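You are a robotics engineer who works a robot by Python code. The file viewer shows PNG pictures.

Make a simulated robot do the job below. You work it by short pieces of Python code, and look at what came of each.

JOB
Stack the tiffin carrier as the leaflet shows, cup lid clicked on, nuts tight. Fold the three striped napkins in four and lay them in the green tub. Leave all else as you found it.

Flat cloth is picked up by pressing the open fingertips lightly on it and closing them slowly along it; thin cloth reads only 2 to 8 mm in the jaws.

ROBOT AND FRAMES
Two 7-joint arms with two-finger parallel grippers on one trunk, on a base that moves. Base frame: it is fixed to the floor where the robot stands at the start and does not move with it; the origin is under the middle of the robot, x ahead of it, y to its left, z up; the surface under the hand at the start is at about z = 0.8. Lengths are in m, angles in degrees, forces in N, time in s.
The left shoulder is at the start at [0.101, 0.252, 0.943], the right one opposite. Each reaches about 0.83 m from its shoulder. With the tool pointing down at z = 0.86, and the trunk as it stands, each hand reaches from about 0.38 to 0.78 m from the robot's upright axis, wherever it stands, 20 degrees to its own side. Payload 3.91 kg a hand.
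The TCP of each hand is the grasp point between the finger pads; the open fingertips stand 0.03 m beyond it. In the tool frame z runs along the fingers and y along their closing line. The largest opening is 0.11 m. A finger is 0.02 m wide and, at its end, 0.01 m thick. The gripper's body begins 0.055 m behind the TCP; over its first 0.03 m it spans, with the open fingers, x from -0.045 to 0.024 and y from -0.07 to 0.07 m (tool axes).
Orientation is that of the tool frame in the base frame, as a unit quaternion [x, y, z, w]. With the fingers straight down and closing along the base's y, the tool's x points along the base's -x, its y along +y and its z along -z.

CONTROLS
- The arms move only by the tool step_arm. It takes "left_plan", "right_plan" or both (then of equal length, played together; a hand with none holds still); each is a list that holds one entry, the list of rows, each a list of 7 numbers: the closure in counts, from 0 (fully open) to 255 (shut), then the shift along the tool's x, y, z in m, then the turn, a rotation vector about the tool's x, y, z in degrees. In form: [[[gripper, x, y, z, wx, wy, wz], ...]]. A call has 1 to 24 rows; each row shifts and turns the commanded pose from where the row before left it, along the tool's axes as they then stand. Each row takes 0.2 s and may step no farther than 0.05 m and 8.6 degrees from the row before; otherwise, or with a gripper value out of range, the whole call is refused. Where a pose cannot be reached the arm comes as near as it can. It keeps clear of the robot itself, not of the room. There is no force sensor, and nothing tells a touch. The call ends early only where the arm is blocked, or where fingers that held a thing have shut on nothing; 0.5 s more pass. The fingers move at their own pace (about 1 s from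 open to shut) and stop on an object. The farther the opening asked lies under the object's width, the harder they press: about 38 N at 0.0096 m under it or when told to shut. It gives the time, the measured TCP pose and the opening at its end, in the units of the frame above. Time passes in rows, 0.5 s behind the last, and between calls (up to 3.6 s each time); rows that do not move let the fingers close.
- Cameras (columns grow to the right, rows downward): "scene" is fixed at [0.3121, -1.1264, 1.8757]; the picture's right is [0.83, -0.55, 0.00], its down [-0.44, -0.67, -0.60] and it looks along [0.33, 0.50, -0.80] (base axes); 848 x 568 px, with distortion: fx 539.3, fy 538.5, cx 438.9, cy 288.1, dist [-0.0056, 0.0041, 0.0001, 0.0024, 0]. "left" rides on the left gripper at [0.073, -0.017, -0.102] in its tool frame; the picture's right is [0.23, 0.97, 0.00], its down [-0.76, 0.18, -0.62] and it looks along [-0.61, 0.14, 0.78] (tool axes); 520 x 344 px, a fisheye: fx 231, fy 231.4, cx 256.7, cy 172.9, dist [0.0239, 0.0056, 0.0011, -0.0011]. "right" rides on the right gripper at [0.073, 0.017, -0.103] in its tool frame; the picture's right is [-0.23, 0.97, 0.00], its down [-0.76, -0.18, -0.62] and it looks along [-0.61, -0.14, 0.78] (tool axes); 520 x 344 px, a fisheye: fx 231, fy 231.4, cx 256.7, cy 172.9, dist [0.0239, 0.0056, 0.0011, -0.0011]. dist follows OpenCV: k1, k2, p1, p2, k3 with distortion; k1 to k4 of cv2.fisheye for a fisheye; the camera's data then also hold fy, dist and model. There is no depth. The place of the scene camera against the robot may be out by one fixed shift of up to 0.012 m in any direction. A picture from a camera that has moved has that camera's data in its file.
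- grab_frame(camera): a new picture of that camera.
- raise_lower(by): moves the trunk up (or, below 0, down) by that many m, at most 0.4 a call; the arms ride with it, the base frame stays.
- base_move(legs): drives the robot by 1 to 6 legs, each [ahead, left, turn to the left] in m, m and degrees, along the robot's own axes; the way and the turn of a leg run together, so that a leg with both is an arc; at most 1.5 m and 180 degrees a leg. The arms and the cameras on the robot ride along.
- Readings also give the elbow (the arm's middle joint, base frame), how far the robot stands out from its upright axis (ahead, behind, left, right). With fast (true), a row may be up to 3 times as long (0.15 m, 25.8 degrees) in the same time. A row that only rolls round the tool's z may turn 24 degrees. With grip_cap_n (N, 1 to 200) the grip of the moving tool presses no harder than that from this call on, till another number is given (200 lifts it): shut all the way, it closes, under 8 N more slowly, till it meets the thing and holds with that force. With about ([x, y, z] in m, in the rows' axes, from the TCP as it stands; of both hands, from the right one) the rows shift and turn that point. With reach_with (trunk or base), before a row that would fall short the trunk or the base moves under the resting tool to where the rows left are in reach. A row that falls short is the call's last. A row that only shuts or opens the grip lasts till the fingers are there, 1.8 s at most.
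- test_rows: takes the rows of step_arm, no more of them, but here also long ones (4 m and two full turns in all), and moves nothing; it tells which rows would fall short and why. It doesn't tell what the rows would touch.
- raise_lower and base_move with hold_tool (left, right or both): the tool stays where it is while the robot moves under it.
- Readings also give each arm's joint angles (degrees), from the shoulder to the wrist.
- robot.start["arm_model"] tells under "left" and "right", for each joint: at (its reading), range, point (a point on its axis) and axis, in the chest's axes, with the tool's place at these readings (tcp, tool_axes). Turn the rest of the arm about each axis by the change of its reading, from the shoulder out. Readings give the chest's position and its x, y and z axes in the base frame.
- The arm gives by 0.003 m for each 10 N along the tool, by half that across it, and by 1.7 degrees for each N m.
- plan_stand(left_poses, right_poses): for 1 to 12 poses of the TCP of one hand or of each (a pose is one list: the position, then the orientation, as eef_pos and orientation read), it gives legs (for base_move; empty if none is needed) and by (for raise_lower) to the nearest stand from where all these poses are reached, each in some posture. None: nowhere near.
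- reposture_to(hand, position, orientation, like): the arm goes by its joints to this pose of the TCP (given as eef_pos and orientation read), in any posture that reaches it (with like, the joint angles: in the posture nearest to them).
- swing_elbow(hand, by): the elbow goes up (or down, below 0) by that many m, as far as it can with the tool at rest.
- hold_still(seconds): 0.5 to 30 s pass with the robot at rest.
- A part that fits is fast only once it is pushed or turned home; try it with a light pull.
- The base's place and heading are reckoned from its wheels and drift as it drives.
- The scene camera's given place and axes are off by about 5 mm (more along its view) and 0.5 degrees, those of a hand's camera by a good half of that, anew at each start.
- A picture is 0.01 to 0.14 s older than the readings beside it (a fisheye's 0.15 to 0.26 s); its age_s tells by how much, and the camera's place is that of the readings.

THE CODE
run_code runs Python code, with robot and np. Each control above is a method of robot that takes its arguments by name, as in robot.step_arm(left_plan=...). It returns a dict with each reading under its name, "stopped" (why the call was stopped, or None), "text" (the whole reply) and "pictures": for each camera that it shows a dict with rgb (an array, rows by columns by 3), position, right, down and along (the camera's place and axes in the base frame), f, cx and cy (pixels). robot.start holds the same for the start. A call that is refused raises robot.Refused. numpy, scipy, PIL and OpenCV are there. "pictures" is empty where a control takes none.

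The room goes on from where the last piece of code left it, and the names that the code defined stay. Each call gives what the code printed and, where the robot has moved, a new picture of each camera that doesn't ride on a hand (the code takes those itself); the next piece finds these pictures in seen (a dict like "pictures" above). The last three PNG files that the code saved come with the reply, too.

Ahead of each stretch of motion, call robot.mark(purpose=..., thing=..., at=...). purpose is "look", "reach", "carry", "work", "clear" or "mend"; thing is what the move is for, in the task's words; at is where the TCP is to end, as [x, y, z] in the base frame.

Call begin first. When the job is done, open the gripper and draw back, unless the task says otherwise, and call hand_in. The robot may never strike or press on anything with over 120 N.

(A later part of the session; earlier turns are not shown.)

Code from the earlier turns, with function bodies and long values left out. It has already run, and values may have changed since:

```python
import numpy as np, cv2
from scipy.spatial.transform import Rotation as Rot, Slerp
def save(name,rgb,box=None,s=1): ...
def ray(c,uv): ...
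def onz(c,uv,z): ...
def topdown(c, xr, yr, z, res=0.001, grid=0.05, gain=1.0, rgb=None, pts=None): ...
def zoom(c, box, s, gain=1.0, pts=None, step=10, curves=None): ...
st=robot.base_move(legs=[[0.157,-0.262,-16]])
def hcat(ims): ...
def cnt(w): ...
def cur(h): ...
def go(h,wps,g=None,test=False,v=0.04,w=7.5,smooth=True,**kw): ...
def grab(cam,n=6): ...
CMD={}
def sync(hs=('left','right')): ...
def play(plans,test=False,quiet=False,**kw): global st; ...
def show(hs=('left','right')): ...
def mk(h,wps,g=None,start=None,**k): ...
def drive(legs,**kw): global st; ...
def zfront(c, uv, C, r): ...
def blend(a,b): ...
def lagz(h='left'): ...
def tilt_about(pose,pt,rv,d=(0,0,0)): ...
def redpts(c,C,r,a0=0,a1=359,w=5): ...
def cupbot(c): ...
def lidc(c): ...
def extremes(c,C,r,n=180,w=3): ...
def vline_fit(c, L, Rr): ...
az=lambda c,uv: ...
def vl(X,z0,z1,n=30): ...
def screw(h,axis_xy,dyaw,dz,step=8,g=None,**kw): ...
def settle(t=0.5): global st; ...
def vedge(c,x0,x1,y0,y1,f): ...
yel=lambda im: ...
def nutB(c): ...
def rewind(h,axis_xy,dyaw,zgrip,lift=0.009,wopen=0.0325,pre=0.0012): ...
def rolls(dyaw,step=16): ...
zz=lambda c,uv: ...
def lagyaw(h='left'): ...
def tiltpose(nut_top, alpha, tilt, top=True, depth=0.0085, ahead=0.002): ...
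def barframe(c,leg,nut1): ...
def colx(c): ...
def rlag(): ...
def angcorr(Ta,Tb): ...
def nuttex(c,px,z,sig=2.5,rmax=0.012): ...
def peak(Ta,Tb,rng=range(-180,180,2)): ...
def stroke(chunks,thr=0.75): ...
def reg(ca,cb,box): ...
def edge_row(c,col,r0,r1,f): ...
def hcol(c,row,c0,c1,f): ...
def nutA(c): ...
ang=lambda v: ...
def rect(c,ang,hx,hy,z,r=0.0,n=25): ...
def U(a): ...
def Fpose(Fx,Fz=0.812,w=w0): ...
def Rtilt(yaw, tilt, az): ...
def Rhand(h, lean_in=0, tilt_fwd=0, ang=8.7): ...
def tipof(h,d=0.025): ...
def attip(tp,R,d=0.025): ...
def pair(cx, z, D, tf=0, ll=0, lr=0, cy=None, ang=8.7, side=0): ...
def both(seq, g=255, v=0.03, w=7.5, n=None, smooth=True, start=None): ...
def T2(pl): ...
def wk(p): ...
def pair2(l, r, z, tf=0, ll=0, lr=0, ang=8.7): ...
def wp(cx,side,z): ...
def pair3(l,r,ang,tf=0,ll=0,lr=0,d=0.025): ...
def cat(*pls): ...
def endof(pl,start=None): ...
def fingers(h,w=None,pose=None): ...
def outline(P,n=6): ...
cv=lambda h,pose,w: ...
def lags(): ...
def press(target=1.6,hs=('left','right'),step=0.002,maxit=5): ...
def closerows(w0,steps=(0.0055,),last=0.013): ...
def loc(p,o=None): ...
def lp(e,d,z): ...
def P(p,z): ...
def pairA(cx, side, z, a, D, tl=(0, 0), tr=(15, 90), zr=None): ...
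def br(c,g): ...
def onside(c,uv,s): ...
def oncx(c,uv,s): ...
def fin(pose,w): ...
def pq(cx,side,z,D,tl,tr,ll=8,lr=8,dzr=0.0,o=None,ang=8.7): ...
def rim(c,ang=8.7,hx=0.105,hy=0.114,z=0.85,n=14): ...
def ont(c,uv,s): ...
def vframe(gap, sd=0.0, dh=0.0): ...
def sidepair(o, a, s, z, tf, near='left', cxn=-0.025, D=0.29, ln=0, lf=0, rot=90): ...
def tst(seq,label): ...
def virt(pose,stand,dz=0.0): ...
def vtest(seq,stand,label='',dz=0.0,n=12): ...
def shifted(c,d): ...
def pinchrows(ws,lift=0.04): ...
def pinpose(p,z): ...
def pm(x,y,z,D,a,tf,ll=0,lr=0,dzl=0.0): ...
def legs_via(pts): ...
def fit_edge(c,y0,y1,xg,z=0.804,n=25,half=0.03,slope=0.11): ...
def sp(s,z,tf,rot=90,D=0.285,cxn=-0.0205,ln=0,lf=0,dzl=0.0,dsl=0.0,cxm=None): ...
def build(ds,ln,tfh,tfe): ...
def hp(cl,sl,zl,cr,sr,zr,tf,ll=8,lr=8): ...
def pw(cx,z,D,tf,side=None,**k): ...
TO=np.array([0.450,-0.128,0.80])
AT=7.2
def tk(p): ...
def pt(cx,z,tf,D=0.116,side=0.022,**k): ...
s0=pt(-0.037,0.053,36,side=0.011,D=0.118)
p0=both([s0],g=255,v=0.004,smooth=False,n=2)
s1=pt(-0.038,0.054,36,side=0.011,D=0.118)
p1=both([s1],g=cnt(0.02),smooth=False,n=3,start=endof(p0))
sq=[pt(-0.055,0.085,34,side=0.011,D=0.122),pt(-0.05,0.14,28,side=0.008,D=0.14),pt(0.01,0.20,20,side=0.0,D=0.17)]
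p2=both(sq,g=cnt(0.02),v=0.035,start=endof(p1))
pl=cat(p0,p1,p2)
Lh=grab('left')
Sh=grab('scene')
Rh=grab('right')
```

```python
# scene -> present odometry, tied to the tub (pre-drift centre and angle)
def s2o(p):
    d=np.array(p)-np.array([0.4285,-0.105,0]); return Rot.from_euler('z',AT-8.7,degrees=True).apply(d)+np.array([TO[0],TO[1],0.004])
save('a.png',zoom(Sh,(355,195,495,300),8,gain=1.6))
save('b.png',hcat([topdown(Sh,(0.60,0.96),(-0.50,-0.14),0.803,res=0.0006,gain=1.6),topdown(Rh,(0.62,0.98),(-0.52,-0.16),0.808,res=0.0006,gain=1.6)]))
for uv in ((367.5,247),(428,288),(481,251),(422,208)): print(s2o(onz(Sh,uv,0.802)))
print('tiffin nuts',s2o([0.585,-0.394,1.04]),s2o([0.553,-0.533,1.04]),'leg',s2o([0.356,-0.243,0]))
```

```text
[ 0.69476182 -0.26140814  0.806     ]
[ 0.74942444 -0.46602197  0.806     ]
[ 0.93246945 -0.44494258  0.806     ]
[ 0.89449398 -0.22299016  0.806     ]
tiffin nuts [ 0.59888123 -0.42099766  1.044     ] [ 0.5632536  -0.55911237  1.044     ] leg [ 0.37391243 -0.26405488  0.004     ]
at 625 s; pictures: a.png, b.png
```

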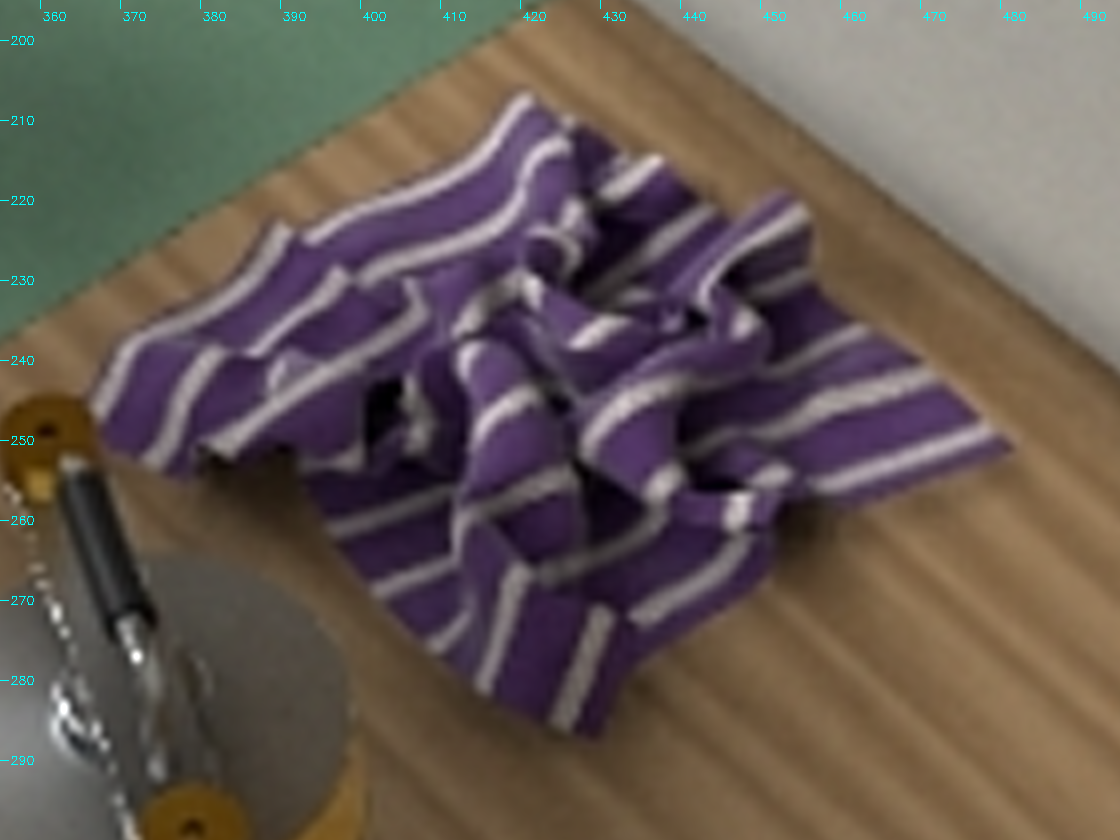

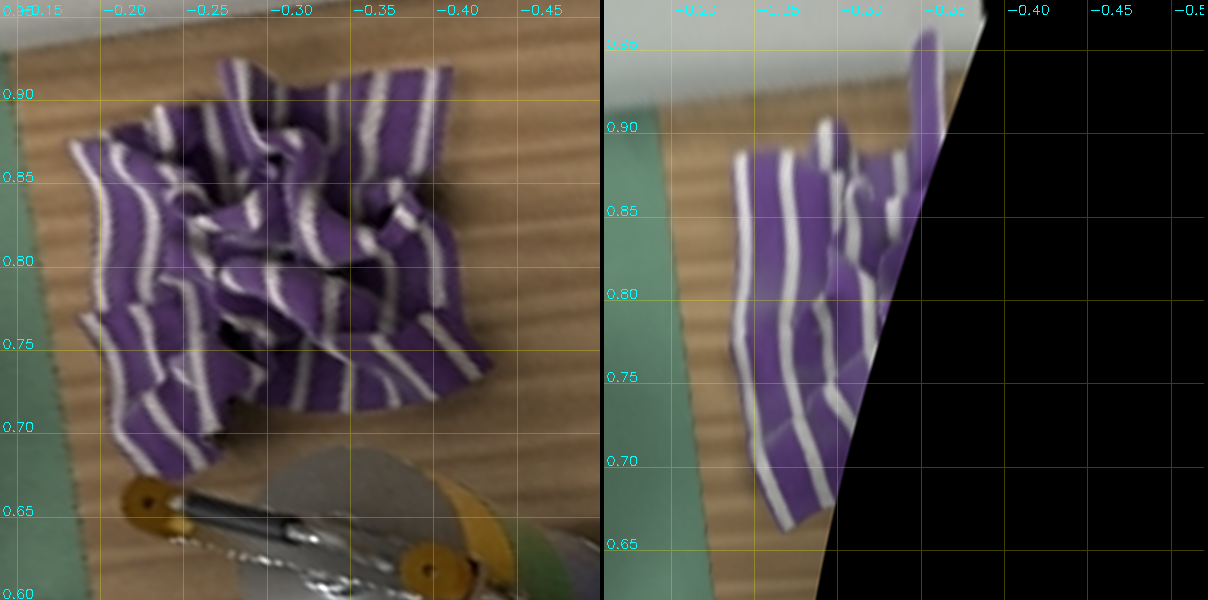

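```python
S1=(0.025,-0.19,-14.0)
bx,by_,bh=st['robot x, y, heading']; B=np.array([bx,by_,0])
Rw=attip(B+0.47*U(bh)-0.17*U(bh+90)+[0,0,1.10],Rhand('right',6,12,bh))
Lw=attip(B+0.60*U(bh)+0.10*U(bh+90)+[0,0,0.99],Rhand('left',4,12,bh+20))
Lp=attip(np.array([0.68,-0.27,0.806]),Rhand('left',2,0.5,22))
ok=T2(both([{'left':Lw,'right':Rw},{'left':virt(Lp,S1),'right':Rw}],n=14,smooth=False))
robot.mark(purpose='reach',thing='purple striped napkin, its near-left corner',at=list(map(float,Lp[0])))
if ok:
    play(both([{'left':Lw,'right':Rw}],g=cnt(0.04),v=0.035))
    drive(legs_via([S1])); settle(0.6); sync(); show(); print(st['robot x, y, heading'])
Lh=grab('left');Sh=grab('scene');Rh=grab('right')
save('a.png',hcat([br(Lh,1.5),br(Rh,1.5)]))
save('b.png',topdown(Lh,(0.58,0.96),(-0.52,-0.14),0.808,res=0.0006,gain=1.6))
```

```text
14 rows: every row is in reach
left [ 0.4399 -0.0261  1.0142] yaw -62.2 z [ 0.215  0.034 -0.976] w 0.0403 | lag mm [-1.  -0.1 -0.2] deg [-0.3  0.   0.2] | q [125.2, 22.3, -85.6, 83.9, 84.3, -91.7, -9.0] elb [0.195, 0.1952, 1.157]
right [ 0.3518 -0.3146  1.1249] yaw 99.5 z [ 0.192  0.133 -0.972] w 0.0403 | lag mm [-0.6 -0.1  0.6] deg [ 0.  -0.2 -0.1] | q [137.1, 44.3, -77.9, 111.6, 102.8, -98.1, -20.3] elb [0.2419, -0.6211, 1.2051]
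[0.0182, -0.1865, -14.1] None
left [ 0.6209 -0.2392  1.0147] yaw -84.9 z [ 0.214 -0.052 -0.976] w 0.0403 | lag mm [0. 0. 0.] deg [0. 0. 0.] | q [125.2, 22.3, -85.6, 83.9, 84.3, -91.7, -9.1] elb [0.4799, 0.0591, 1.1571]
right [ 0.4293 -0.4722  1.124 ] yaw 76.9 z [ 0.226  0.046 -0.973] w 0.0403 | lag mm [0. 0. 0.] deg [0. 0. 0.] | q [137.0, 44.2, -78.0, 111.5, 102.8, -98.1, -20.4] elb [0.21, -0.7121, 1.2051]
[0.0186, -0.1865, -14.1]
at 629 s; pictures: scene, a.png, b.png
```

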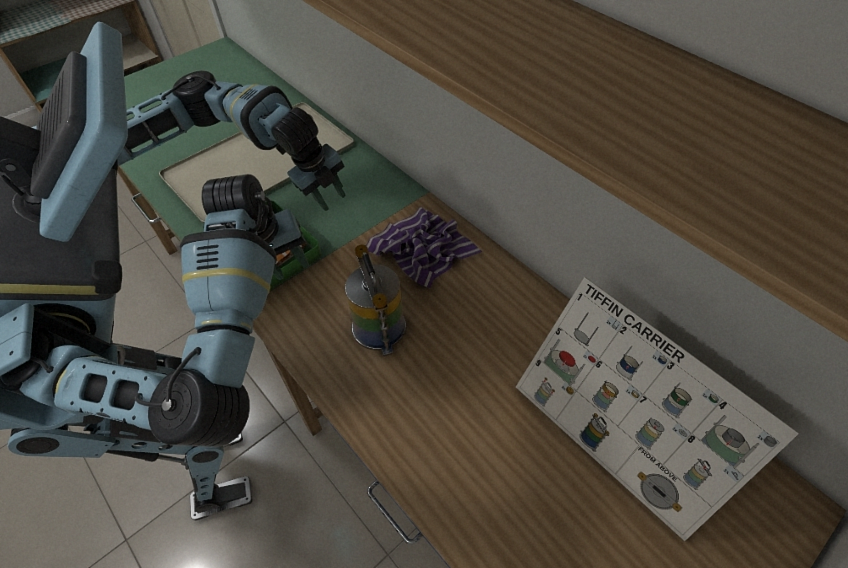

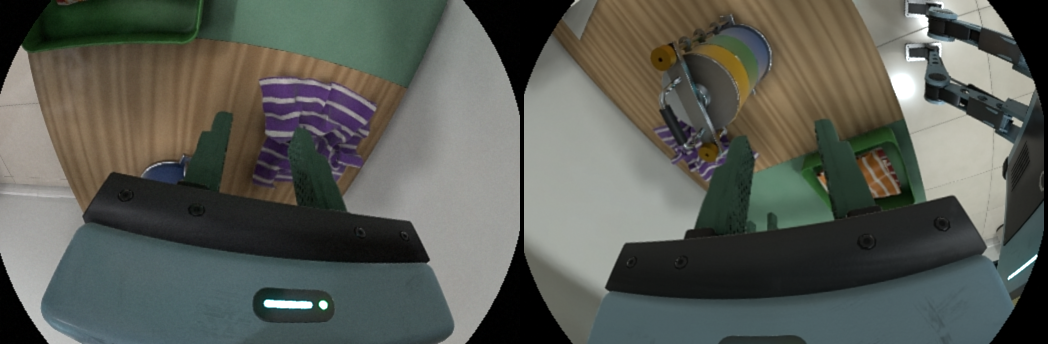

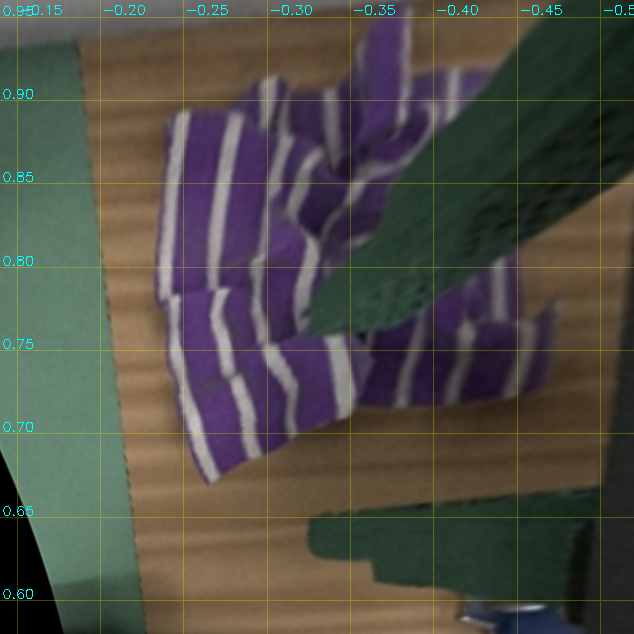

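```python
A=onz(Lh,(260,79),0.806); print(A)
aL=20; uL=U(aL); vL=U(aL-90)
PL=A+0.0175*uL+0.0115*vL
RLp=Rhand('left',2,0.7,aL)
rows=mk('left',[attip(P(PL-0.01*uL,0.87),Rhand('left',2,4,aL)),attip(P(PL,0.828),RLp)],cnt(0.04),v=0.03)
if T2({'left':rows+[[cnt(0.04),0,0,0.022,0,0,0]]}):
    play({'left':rows}); settle(0.5); show(('left',))
Lh=grab('left')
save('b.png',zoom(Lh,(180,70,380,200),5,gain=1.7,curves=fin(attip(P(PL,0.811),RLp),0.04)))
```

```text
[ 0.67216529 -0.26401845  0.806     ]
10 rows: every row is in reach
left [ 0.692  -0.2682  0.8519] yaw -69.8 z [ 0.024 -0.029 -0.999] w 0.0403 | lag mm [ 0.  -0.1 -1.1] deg [-0.  -0.   0.2] | q [110.0, 3.5, -86.0, 39.0, 81.9, -83.5, -20.2] elb [0.4671, -0.0489, 1.0699]
left [ 0.6919 -0.2683  0.8523] yaw -69.9 z [ 0.025 -0.027 -0.999] w 0.0403 | lag mm [-0.1 -0.2 -0.7] deg [ 0.1 -0.1  0.1] | q [110.0, 3.6, -86.0, 39.2, 81.9, -83.4, -20.1] elb [0.4671, -0.0489, 1.0699]
at 632 s; pictures: scene, b.png
```

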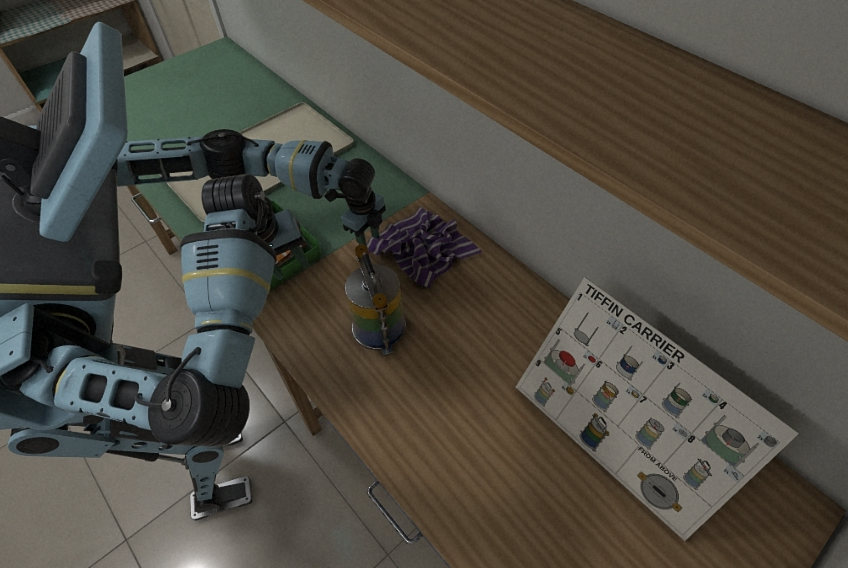

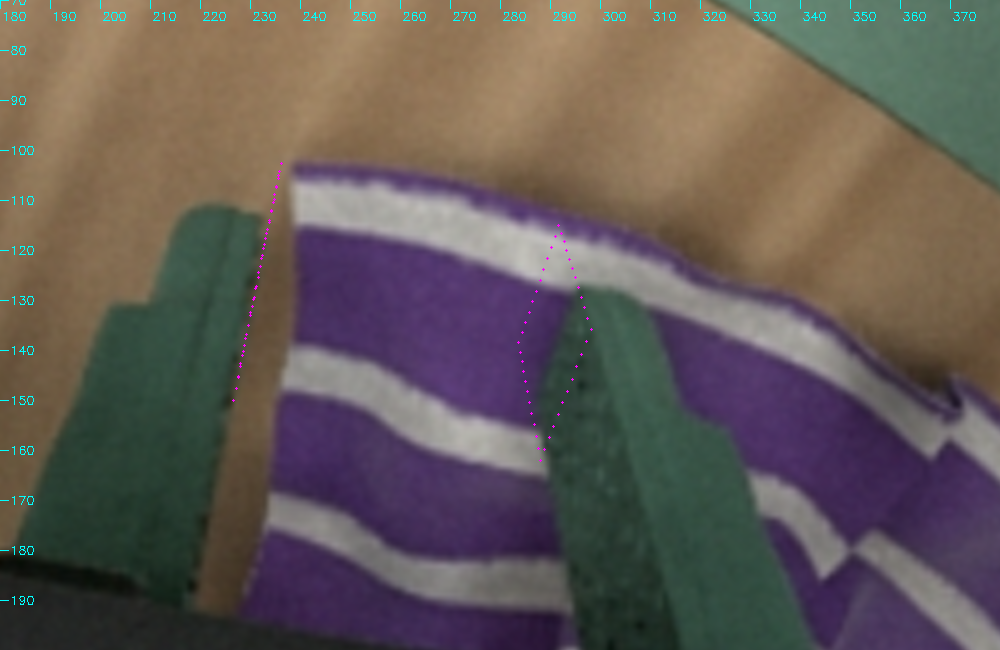

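```python
A=onz(Lh,(238.5,102.5),0.806); aL=24; uL=U(aL); vL=U(aL-90)
PL=A+0.0165*uL+0.0115*vL
RLp=Rhand('left',2,0.7,aL)
go('left',[attip(P(PL,0.816),RLp),attip(P(PL,0.8068),RLp)+(0.005,)],cnt(0.04),v=0.012); show(('left',))
print('lag',lagz('left'))
Lh0=grab('left')
if cur('left')[0][2]-CMD['left'][0][2]>0.003:
    robot.mark(purpose='work',thing='purple striped napkin, pinch its near-left corner',at=list(map(float,CMD['left'][0])))
    play({'left':[[cnt(w),0,0,-0.0002,0,0,0] for w in (0.031,0.019)]}); show(('left',))
Lh=grab('left')
save('b.png',hcat([zoom(Lh0,(200,80,340,200),4,gain=1.7),zoom(Lh,(200,80,340,200),4,gain=1.7)]))
```

```text
left [ 0.6907 -0.2686  0.836 ] yaw -65.9 z [ 0.032 -0.023 -0.999] w 0.0403 | lag mm [-0.1 -0.2  4.2] deg [ 0.2 -0.4  0.1] | q [109.5, 3.1, -89.3, 38.3, 83.8, -80.9, -16.3] elb [0.465, -0.0511, 1.0648]
left [ 0.6907 -0.2686  0.836 ] yaw -65.9 z [ 0.032 -0.023 -0.999] w 0.0403 | lag mm [-0.1 -0.2  4.2] deg [ 0.2 -0.4  0.1] | q [109.5, 3.1, -89.3, 38.3, 83.8, -80.9, -16.3] elb [0.465, -0.0511, 1.0648]
lag 0.004217093946441763
left [ 0.6915 -0.2684  0.8366] yaw -65.8 z [ 0.033 -0.026 -0.999] w 0.0182 | lag mm [ 0.7 -0.1  4.4] deg [ 0.  -0.4  0.2] | q [109.6, 3.2, -89.2, 38.5, 83.8, -80.8, -16.1] elb [0.466, -0.0509, 1.065]
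left [ 0.6915 -0.2684  0.8366] yaw -65.8 z [ 0.033 -0.026 -0.999] w 0.0182 | lag mm [ 0.7 -0.1  4.4] deg [ 0.  -0.4  0.2] | q [109.6, 3.2, -89.2, 38.5, 83.8, -80.8, -16.1] elb [0.466, -0.0509, 1.065]
at 639 s; pictures: scene, b.png
```

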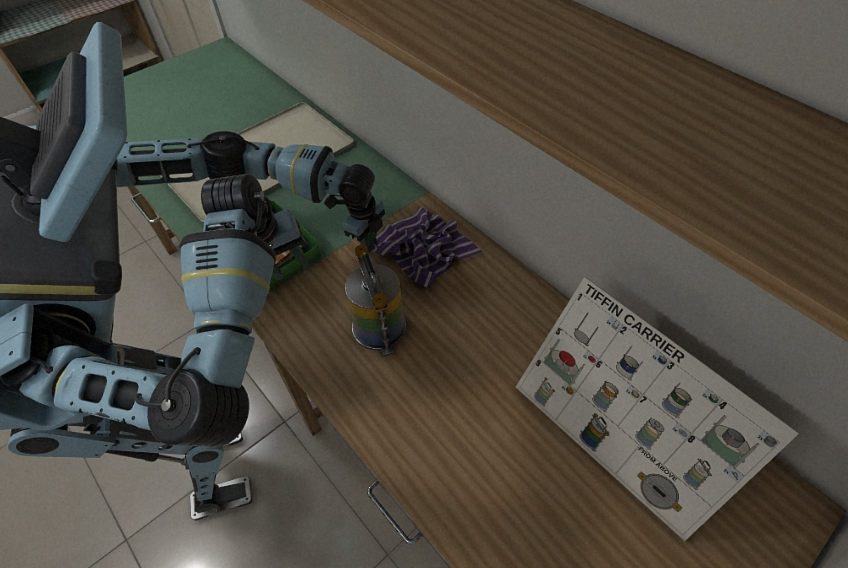

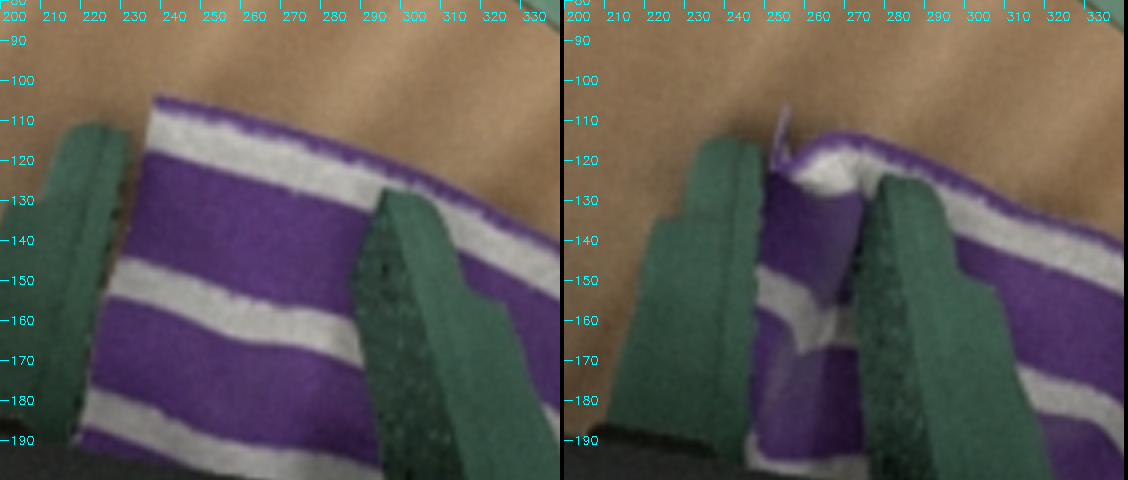

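```python
rows=[[255,0,0,-0.0003,0,0,0]]+[[255,0,0,-0.05*k,0,0,0] for k in (0.15,0.3,0.35,0.2)]
play({'left':rows}); settle(0.5); show(('left',))
Lh=grab('left')
save('b.png',zoom(Lh,(180,70,380,200),5,gain=1.7))
```

```text
left [ 0.6896 -0.2665  0.882 ] yaw -65.8 z [ 0.024 -0.03  -0.999] w 0.0023 | lag mm [ 0.1  0.5 -0.4] deg [-0.2  0.1  0.2] | q [113.0, 5.6, -86.8, 43.3, 84.3, -85.6, -14.0] elb [0.4719, -0.0381, 1.0861]
left [ 0.6897 -0.2667  0.8822] yaw -65.8 z [ 0.024 -0.03  -0.999] w 0.0023 | lag mm [ 0.2  0.3 -0.2] deg [-0.2  0.1  0.2] | q [113.0, 5.5, -86.8, 43.2, 84.3, -85.7, -14.0] elb [0.4721, -0.0391, 1.086]
at 646 s; pictures: scene, b.png
```

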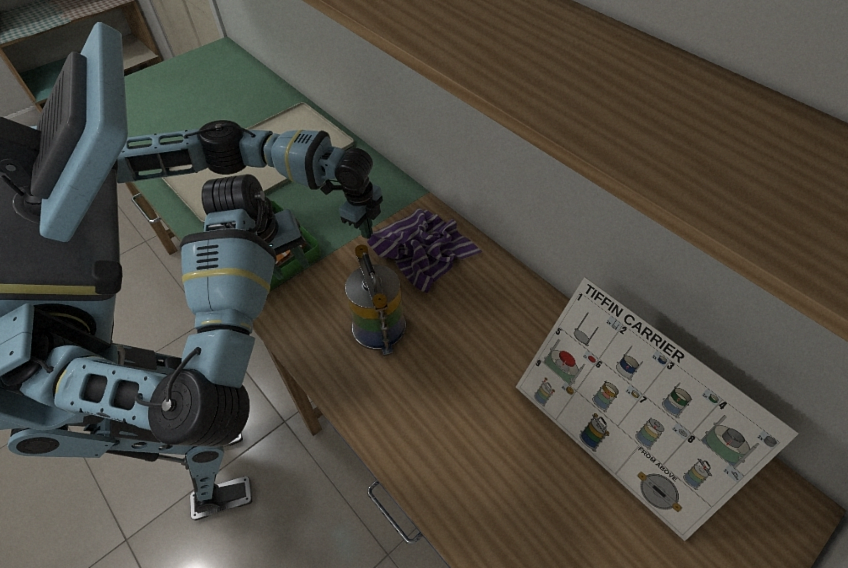

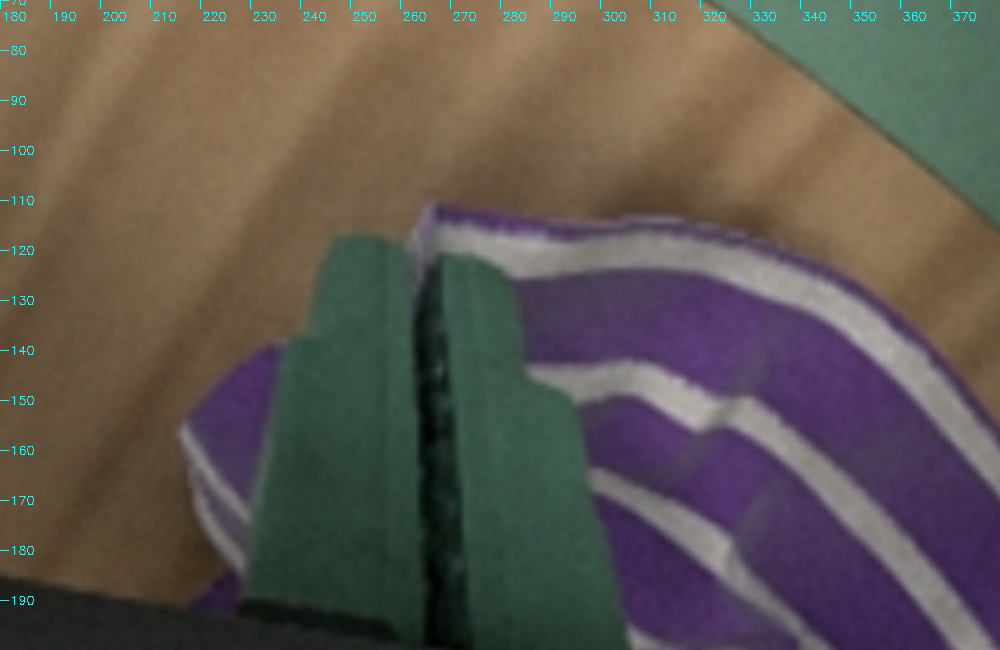

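```python
robot.mark(purpose='carry',thing='purple striped napkin, out from behind the tiffin',at=[0.687,0.016,0.882])
drive(legs_via([(0.032,-0.145,7.0)])); settle(0.6); sync(); show(); print(st['robot x, y, heading'])
Lh=grab('left');Sh=grab('scene');Rh=grab('right')
save('a.png',hcat([br(Lh,1.5),br(Rh,1.5)]))
save('b.png',topdown(Rh,(0.52,0.92),(-0.40,0.08),0.808,res=0.0006,gain=1.6))
```

```text
[0.0368, -0.1468, 7.0] None
left [0.6873 0.019  0.882 ] yaw -44.9 z [ 0.034 -0.018 -0.999] w 0.0023 | lag mm [0. 0. 0.] deg [0. 0. 0.] | q [113.0, 5.5, -86.8, 43.2, 84.3, -85.7, -14.0] elb [0.402, 0.154, 1.0859]
right [ 0.5175 -0.2657  1.1243] yaw 98.0 z [ 0.195  0.125 -0.973] w 0.0403 | lag mm [0. 0. 0.] deg [0. 0. 0.] | q [137.1, 44.2, -78.0, 111.5, 102.8, -98.2, -20.4] elb [0.3989, -0.5681, 1.2051]
[0.0368, -0.1466, 7.0]
at 648 s; pictures: scene, a.png, b.png
```

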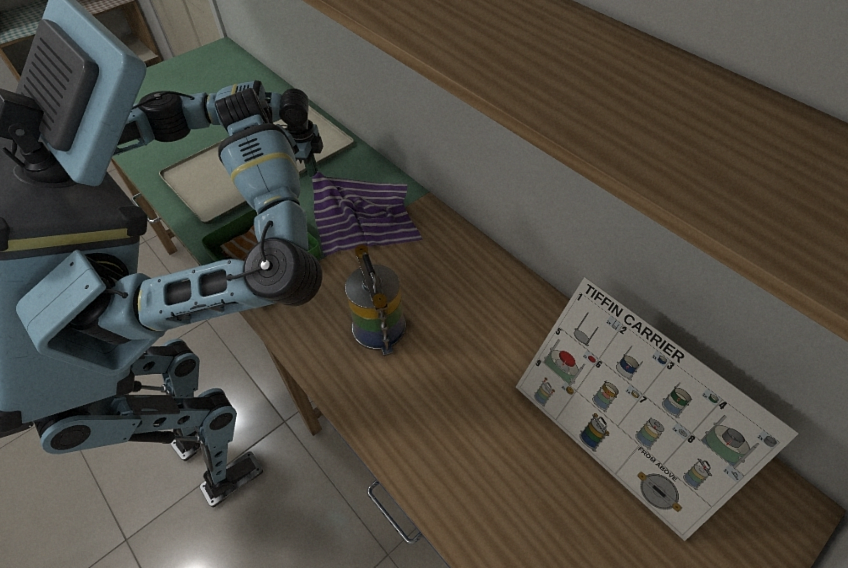

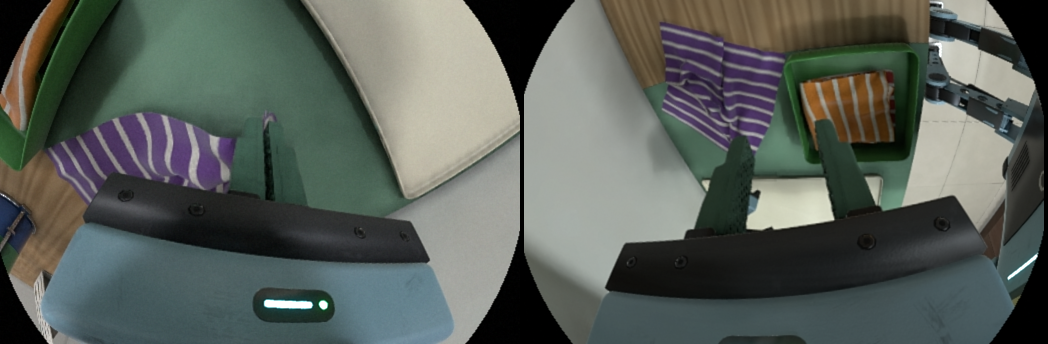

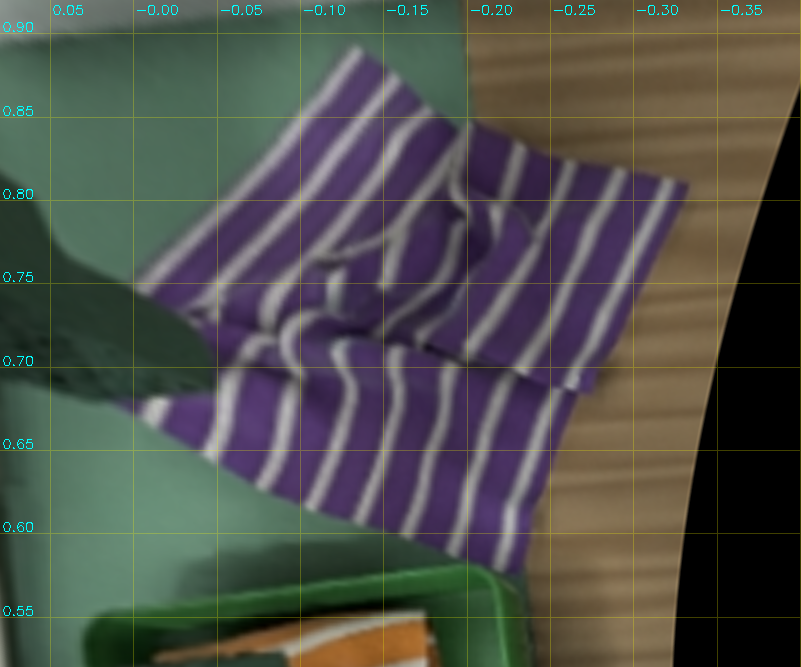

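```python
Lt=attip(np.array([0.755,0.085,0.86]),Rhand('left',0,24,0))
Lm=attip(np.array([0.72,0.05,0.86]),Rhand('left',0,12,22))
Rm=attip(np.array([0.575,-0.21,1.03]),Rhand('right',4,8,-5))
Rt=attip(np.array([0.63,-0.165,0.92]),Rhand('right',3,3,-17))
pl=both([{'left':Lm,'right':Rm},{'left':Lt,'right':Rt}],g={'left':255,'right':cnt(0.04)},v=0.025)
robot.mark(purpose='reach',thing='purple striped napkin, its near-right corner',at=[0.63,-0.165,0.83])
if T2(pl):
    play(pl); settle(0.5); show()
Lh=grab('left');Sh=grab('scene');Rh=grab('right')
save('a.png',hcat([br(Lh,1.5),br(Rh,1.5)]))
save('b.png',topdown(Rh,(0.52,0.82),(-0.30,0.0),0.804,res=0.0004,gain=1.6))
```

```text
12 rows: every row is in reach
left [0.7452 0.0848 0.8827] yaw -90.0 z [ 0.408 -0.004 -0.913] w 0.0023 | lag mm [ 0.4 -0.2 -0.1] deg [-0.3 -0.1  0. ] | q [112.1, 16.0, -88.9, 53.1, 72.5, -65.2, -56.3] elb [0.388, 0.2141, 1.081]
right [ 0.6274 -0.1669  0.9446] yaw 72.9 z [ 0.066  0.031 -0.997] w 0.0403 | lag mm [-1.  -1.  -0.3] deg [-0.2 -0.  -0.3] | q [121.0, 21.0, -90.9, 79.9, 89.6, -87.2, -7.0] elb [0.461, -0.4401, 1.1308]
left [0.7451 0.0848 0.8826] yaw -90.0 z [ 0.407 -0.002 -0.914] w 0.0023 | lag mm [ 0.3 -0.2 -0.2] deg [-0.2 -0.   0. ] | q [112.0, 16.0, -88.9, 53.1, 72.5, -65.2, -56.3] elb [0.388, 0.2141, 1.081]
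right [ 0.6274 -0.1669  0.9446] yaw 72.9 z [ 0.066  0.031 -0.997] w 0.0403 | lag mm [-1.  -1.  -0.3] deg [-0.2 -0.  -0.3] | q [121.0, 21.0, -90.9, 79.9, 89.6, -87.2, -7.1] elb [0.461, -0.4401, 1.1308]
at 652 s; pictures: scene, a.png, b.png
```

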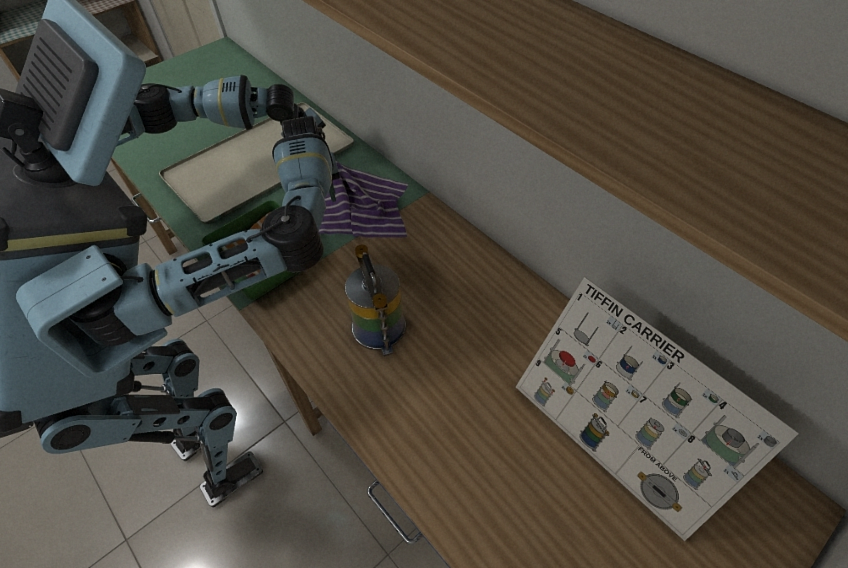

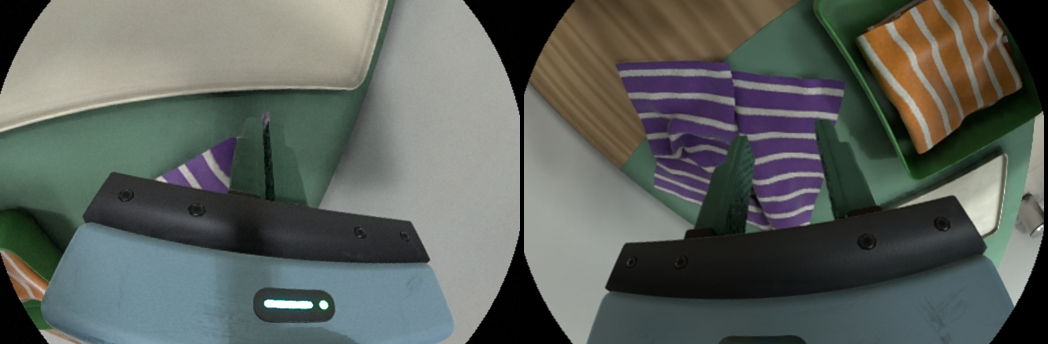

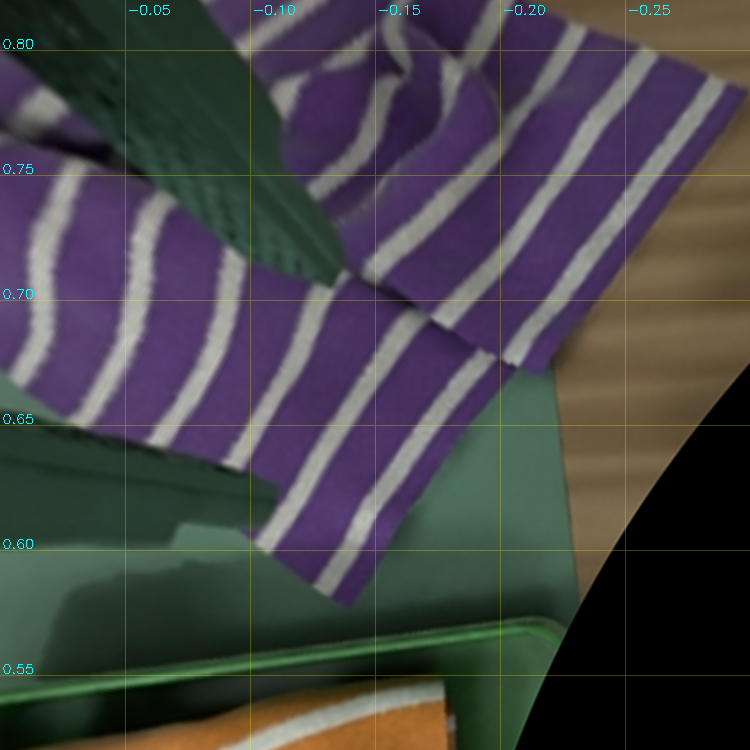

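```python
p,R=cur('right')
def ontool(c,uv,x,pose):
    p,R=pose; o=R.inv().apply(np.array(c['position'])-p); d=ray(c,uv); d=d[1] if isinstance(d,tuple) else d; d=R.inv().apply(d)
    return o+d*(x-o[0])/d[0]
save('a.png',zoom(Rh,(270,40,400,220),5,gain=1.9))
for uv in ((294,120),(309,124),(316,141),(325,143),(335,170),(347,205)): print(uv,ontool(Rh,uv,0.01,(p,R)).round(4))
for uv in ((300,15),(325,70),(345,110),(380,172)): print('rim',onz(Rh,uv,0.853).round(4))
```

```text
(294, 120) [0.01   0.0228 0.0311]
(309, 124) [0.01   0.0303 0.0228]
(316, 141) [0.01   0.0303 0.0038]
(325, 143) [0.01   0.0342 0.0006]
(335, 170) [ 0.01    0.0334 -0.0206]
(347, 205) [ 0.01    0.0327 -0.0405]
rim [ 0.5705 -0.2149  0.853 ]
rim [ 0.5716 -0.1673  0.853 ]
rim [ 0.5687 -0.1258  0.853 ]
rim [ 0.5528 -0.0348  0.853 ]
at 652 s; pictures: a.png
```

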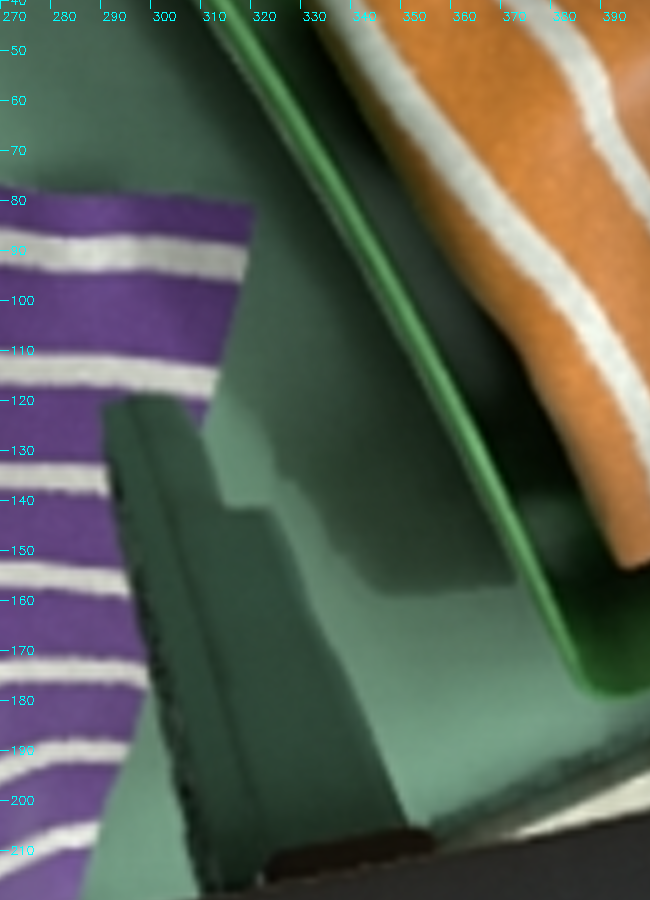

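```python
Lt=attip(np.array([0.795,0.135,0.868]),Rhand('left',0,36,0))
Rt=attip(np.array([0.615,-0.085,0.885]),Rhand('right',2,2,-36))
pl=both([{'left':Lt,'right':Rt}],g={'left':255,'right':cnt(0.04)},v=0.02)
if T2(pl):
    play(pl); settle(0.5); show()
Lh=grab('left');Sh=grab('scene');Rh=grab('right')
save('a.png',hcat([br(Lh,1.5),br(Rh,1.5)]))
save('b.png',topdown(Rh,(0.52,0.76),(-0.22,0.04),0.803,res=0.0004,gain=1.6))
```

```text
7 rows: every row is in reach
left [0.7796 0.1349 0.8879] yaw -89.8 z [ 0.586  0.001 -0.81 ] w 0.0023 | lag mm [-0.7 -0.1 -0.3] deg [-0.1  0.1  0.2] | q [111.6, 20.3, -90.6, 52.1, 68.3, -51.8, -57.4] elb [0.3792, 0.2378, 1.0781]
right [ 0.613  -0.0865  0.9095] yaw 54.0 z [ 0.049  0.009 -0.999] w 0.0403 | lag mm [-0.8 -1.3 -0.5] deg [ 0.1 -0.  -0. ] | q [118.1, 7.8, -92.6, 70.0, 88.0, -85.9, 15.2] elb [0.4651, -0.3639, 1.113]
left [0.7796 0.1347 0.888 ] yaw -89.8 z [ 0.586  0.001 -0.81 ] w 0.0023 | lag mm [-0.7 -0.3 -0.2] deg [-0.1  0.1  0.2] | q [111.6, 20.3, -90.6, 52.1, 68.3, -51.8, -57.4] elb [0.3792, 0.2378, 1.0781]
right [ 0.6131 -0.0866  0.9098] yaw 54.0 z [ 0.049  0.009 -0.999] w 0.0403 | lag mm [-0.7 -1.4 -0.2] deg [ 0.1 -0.  -0. ] | q [118.1, 7.9, -92.6, 70.0, 88.0, -85.9, 15.1] elb [0.4651, -0.3639, 1.113]
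at 655 s; pictures: scene, a.png, b.png
```

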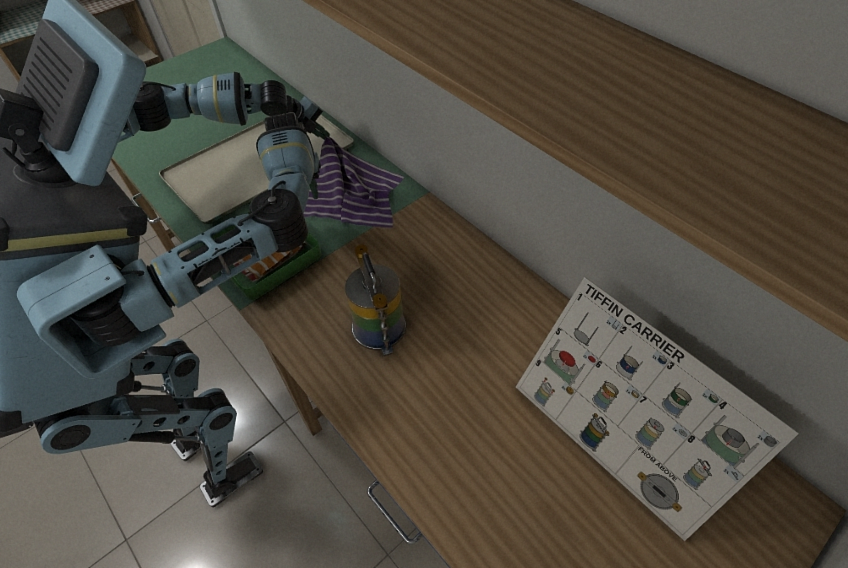

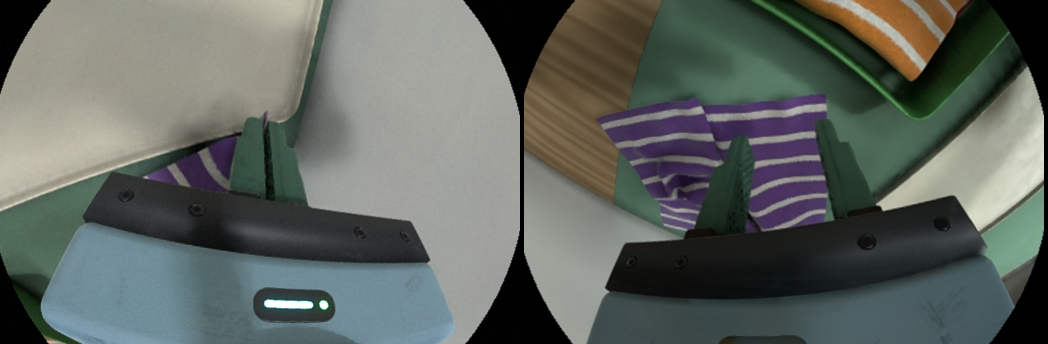

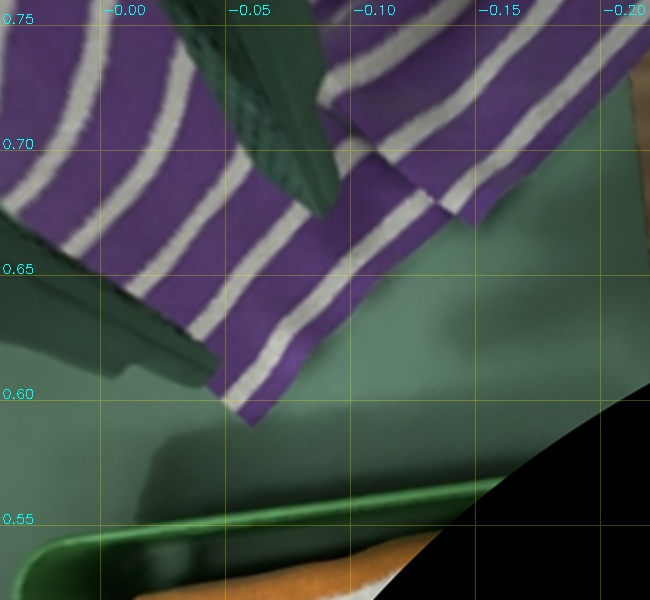

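```python
Bc=onz(Rh,(302,95.5),0.802); print(Bc)
aR=-41; uR=U(aR); vR=U(aR+90)
PR=Bc+0.017*uR+0.0125*vR
RRp=Rhand('right',1.5,0.7,aR)
go('right',[attip(P(PR,0.822),RRp)],cnt(0.04),v=0.02); settle(0.5); show(('right',))
Rh=grab('right')
save('b.png',zoom(Rh,(170,80,340,200),5,gain=1.9,curves=fin(attip(P(PR,0.8065),RRp),0.04)))
```

```text
[ 0.59004149 -0.05883131  0.802     ]
right [ 0.6107 -0.0617  0.847 ] yaw 49.0 z [ 0.027  0.008 -1.   ] w 0.0403 | lag mm [ 0.3 -0.9  0. ] deg [-0.2 -0.   0. ] | q [111.8, 2.3, -94.0, 62.0, 84.7, -82.1, 18.2] elb [0.459, -0.3318, 1.0759]
right [ 0.6104 -0.0616  0.8469] yaw 49.0 z [ 0.027  0.008 -1.   ] w 0.0403 | lag mm [-0.  -0.8 -0.1] deg [-0.2 -0.   0. ] | q [111.8, 2.4, -94.0, 62.1, 84.7, -82.1, 18.2] elb [0.459, -0.3318, 1.0759]
at 657 s; pictures: scene, b.png
```

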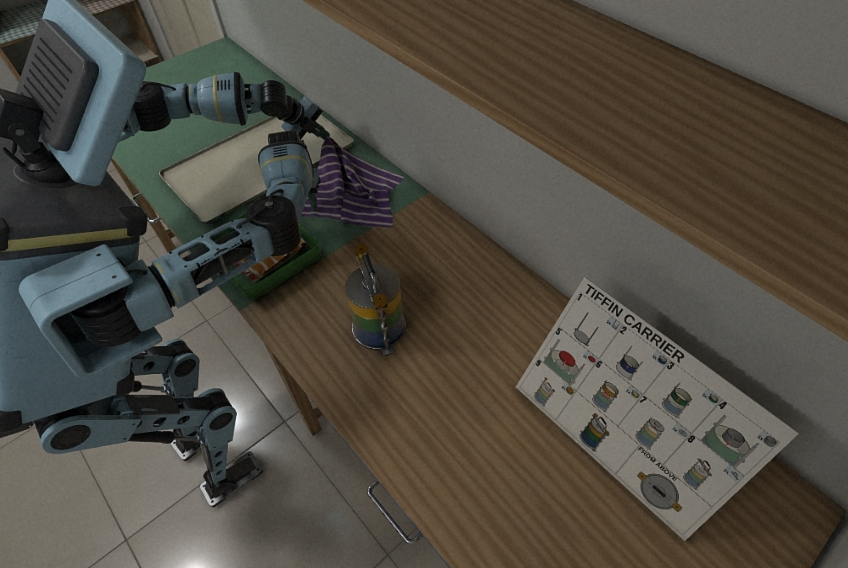

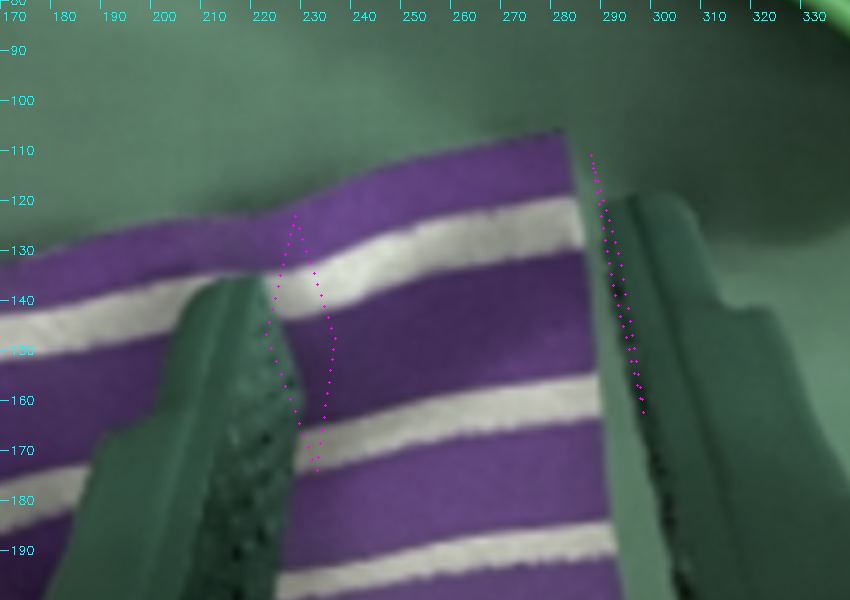

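```python
go('right',[attip(P(PR,0.812),RRp),attip(P(PR,0.8025),RRp)+(0.005,)],cnt(0.04),v=0.010)
lg_=cur('right')[0][2]-CMD['right'][0][2]; print('lag',lg_)
Rh0=grab('right')
if 0.003<lg_<0.008:
    robot.mark(purpose='work',thing='purple striped napkin, pinch its near-right corner',at=list(map(float,CMD['right'][0])))
    play({'right':[[cnt(w),0,0,-0.0002,0,0,0] for w in (0.031,0.019)]})
Rh=grab('right')
save('b.png',hcat([zoom(Rh0,(190,90,330,200),4,gain=1.9),zoom(Rh,(190,90,330,200),4,gain=1.9)]))
```

```text
right [ 0.6097 -0.0618  0.8298] yaw 49.0 z [ 0.03   0.007 -1.   ] w 0.0407 | lag mm [-0.7 -1.   2.3] deg [-0.3 -0.2  0. ] | q [111.0, 1.9, -95.9, 61.2, 85.0, -80.0, 18.0] elb [0.458, -0.33, 1.069]
lag 0.0023104319947508944
at 658 s; pictures: scene, b.png
```

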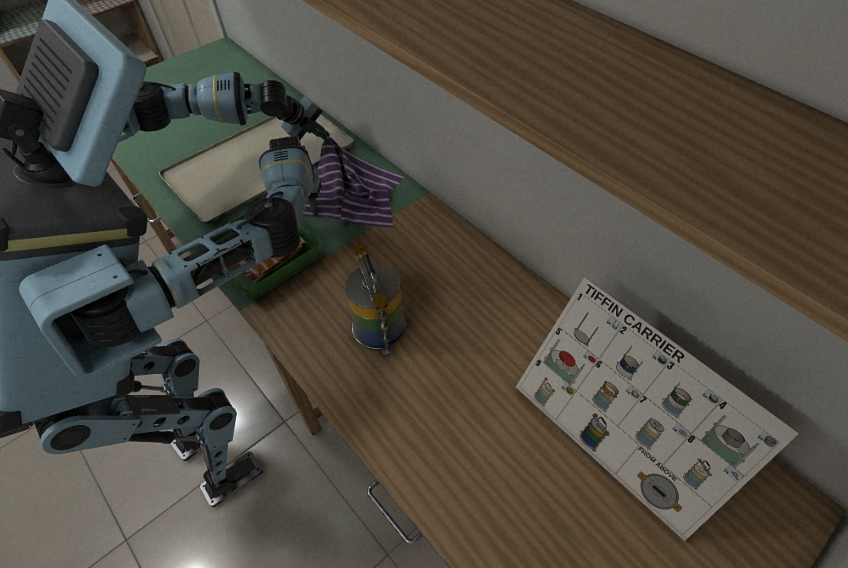

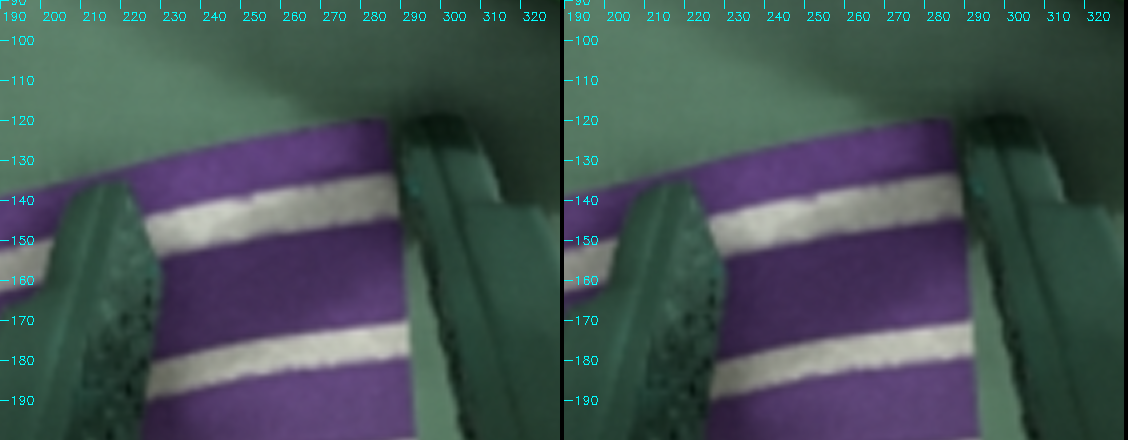

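```python
robot.mark(purpose='work',thing='purple striped napkin, pinch its near-right corner',at=list(map(float,CMD['right'][0])))
play({'right':[[cnt(0.04),0,0,0.002,0,0,0]]+[[cnt(w),0,0,-0.0002,0,0,0] for w in (0.031,0.019)]})
Rh=grab('right')
save('b.png',zoom(Rh,(190,90,330,200),5,gain=1.9))
```

```text
right [ 0.6125 -0.064   0.83  ] yaw 48.8 z [ 0.034  0.002 -0.999] w 0.0194 | lag mm [ 2.  -3.2  4.1] deg [-0.5 -0.4 -0.2] | q [111.1, 2.0, -95.9, 61.0, 84.6, -80.1, 18.0] elb [0.4582, -0.3298, 1.07]
at 659 s; pictures: scene, b.png
```

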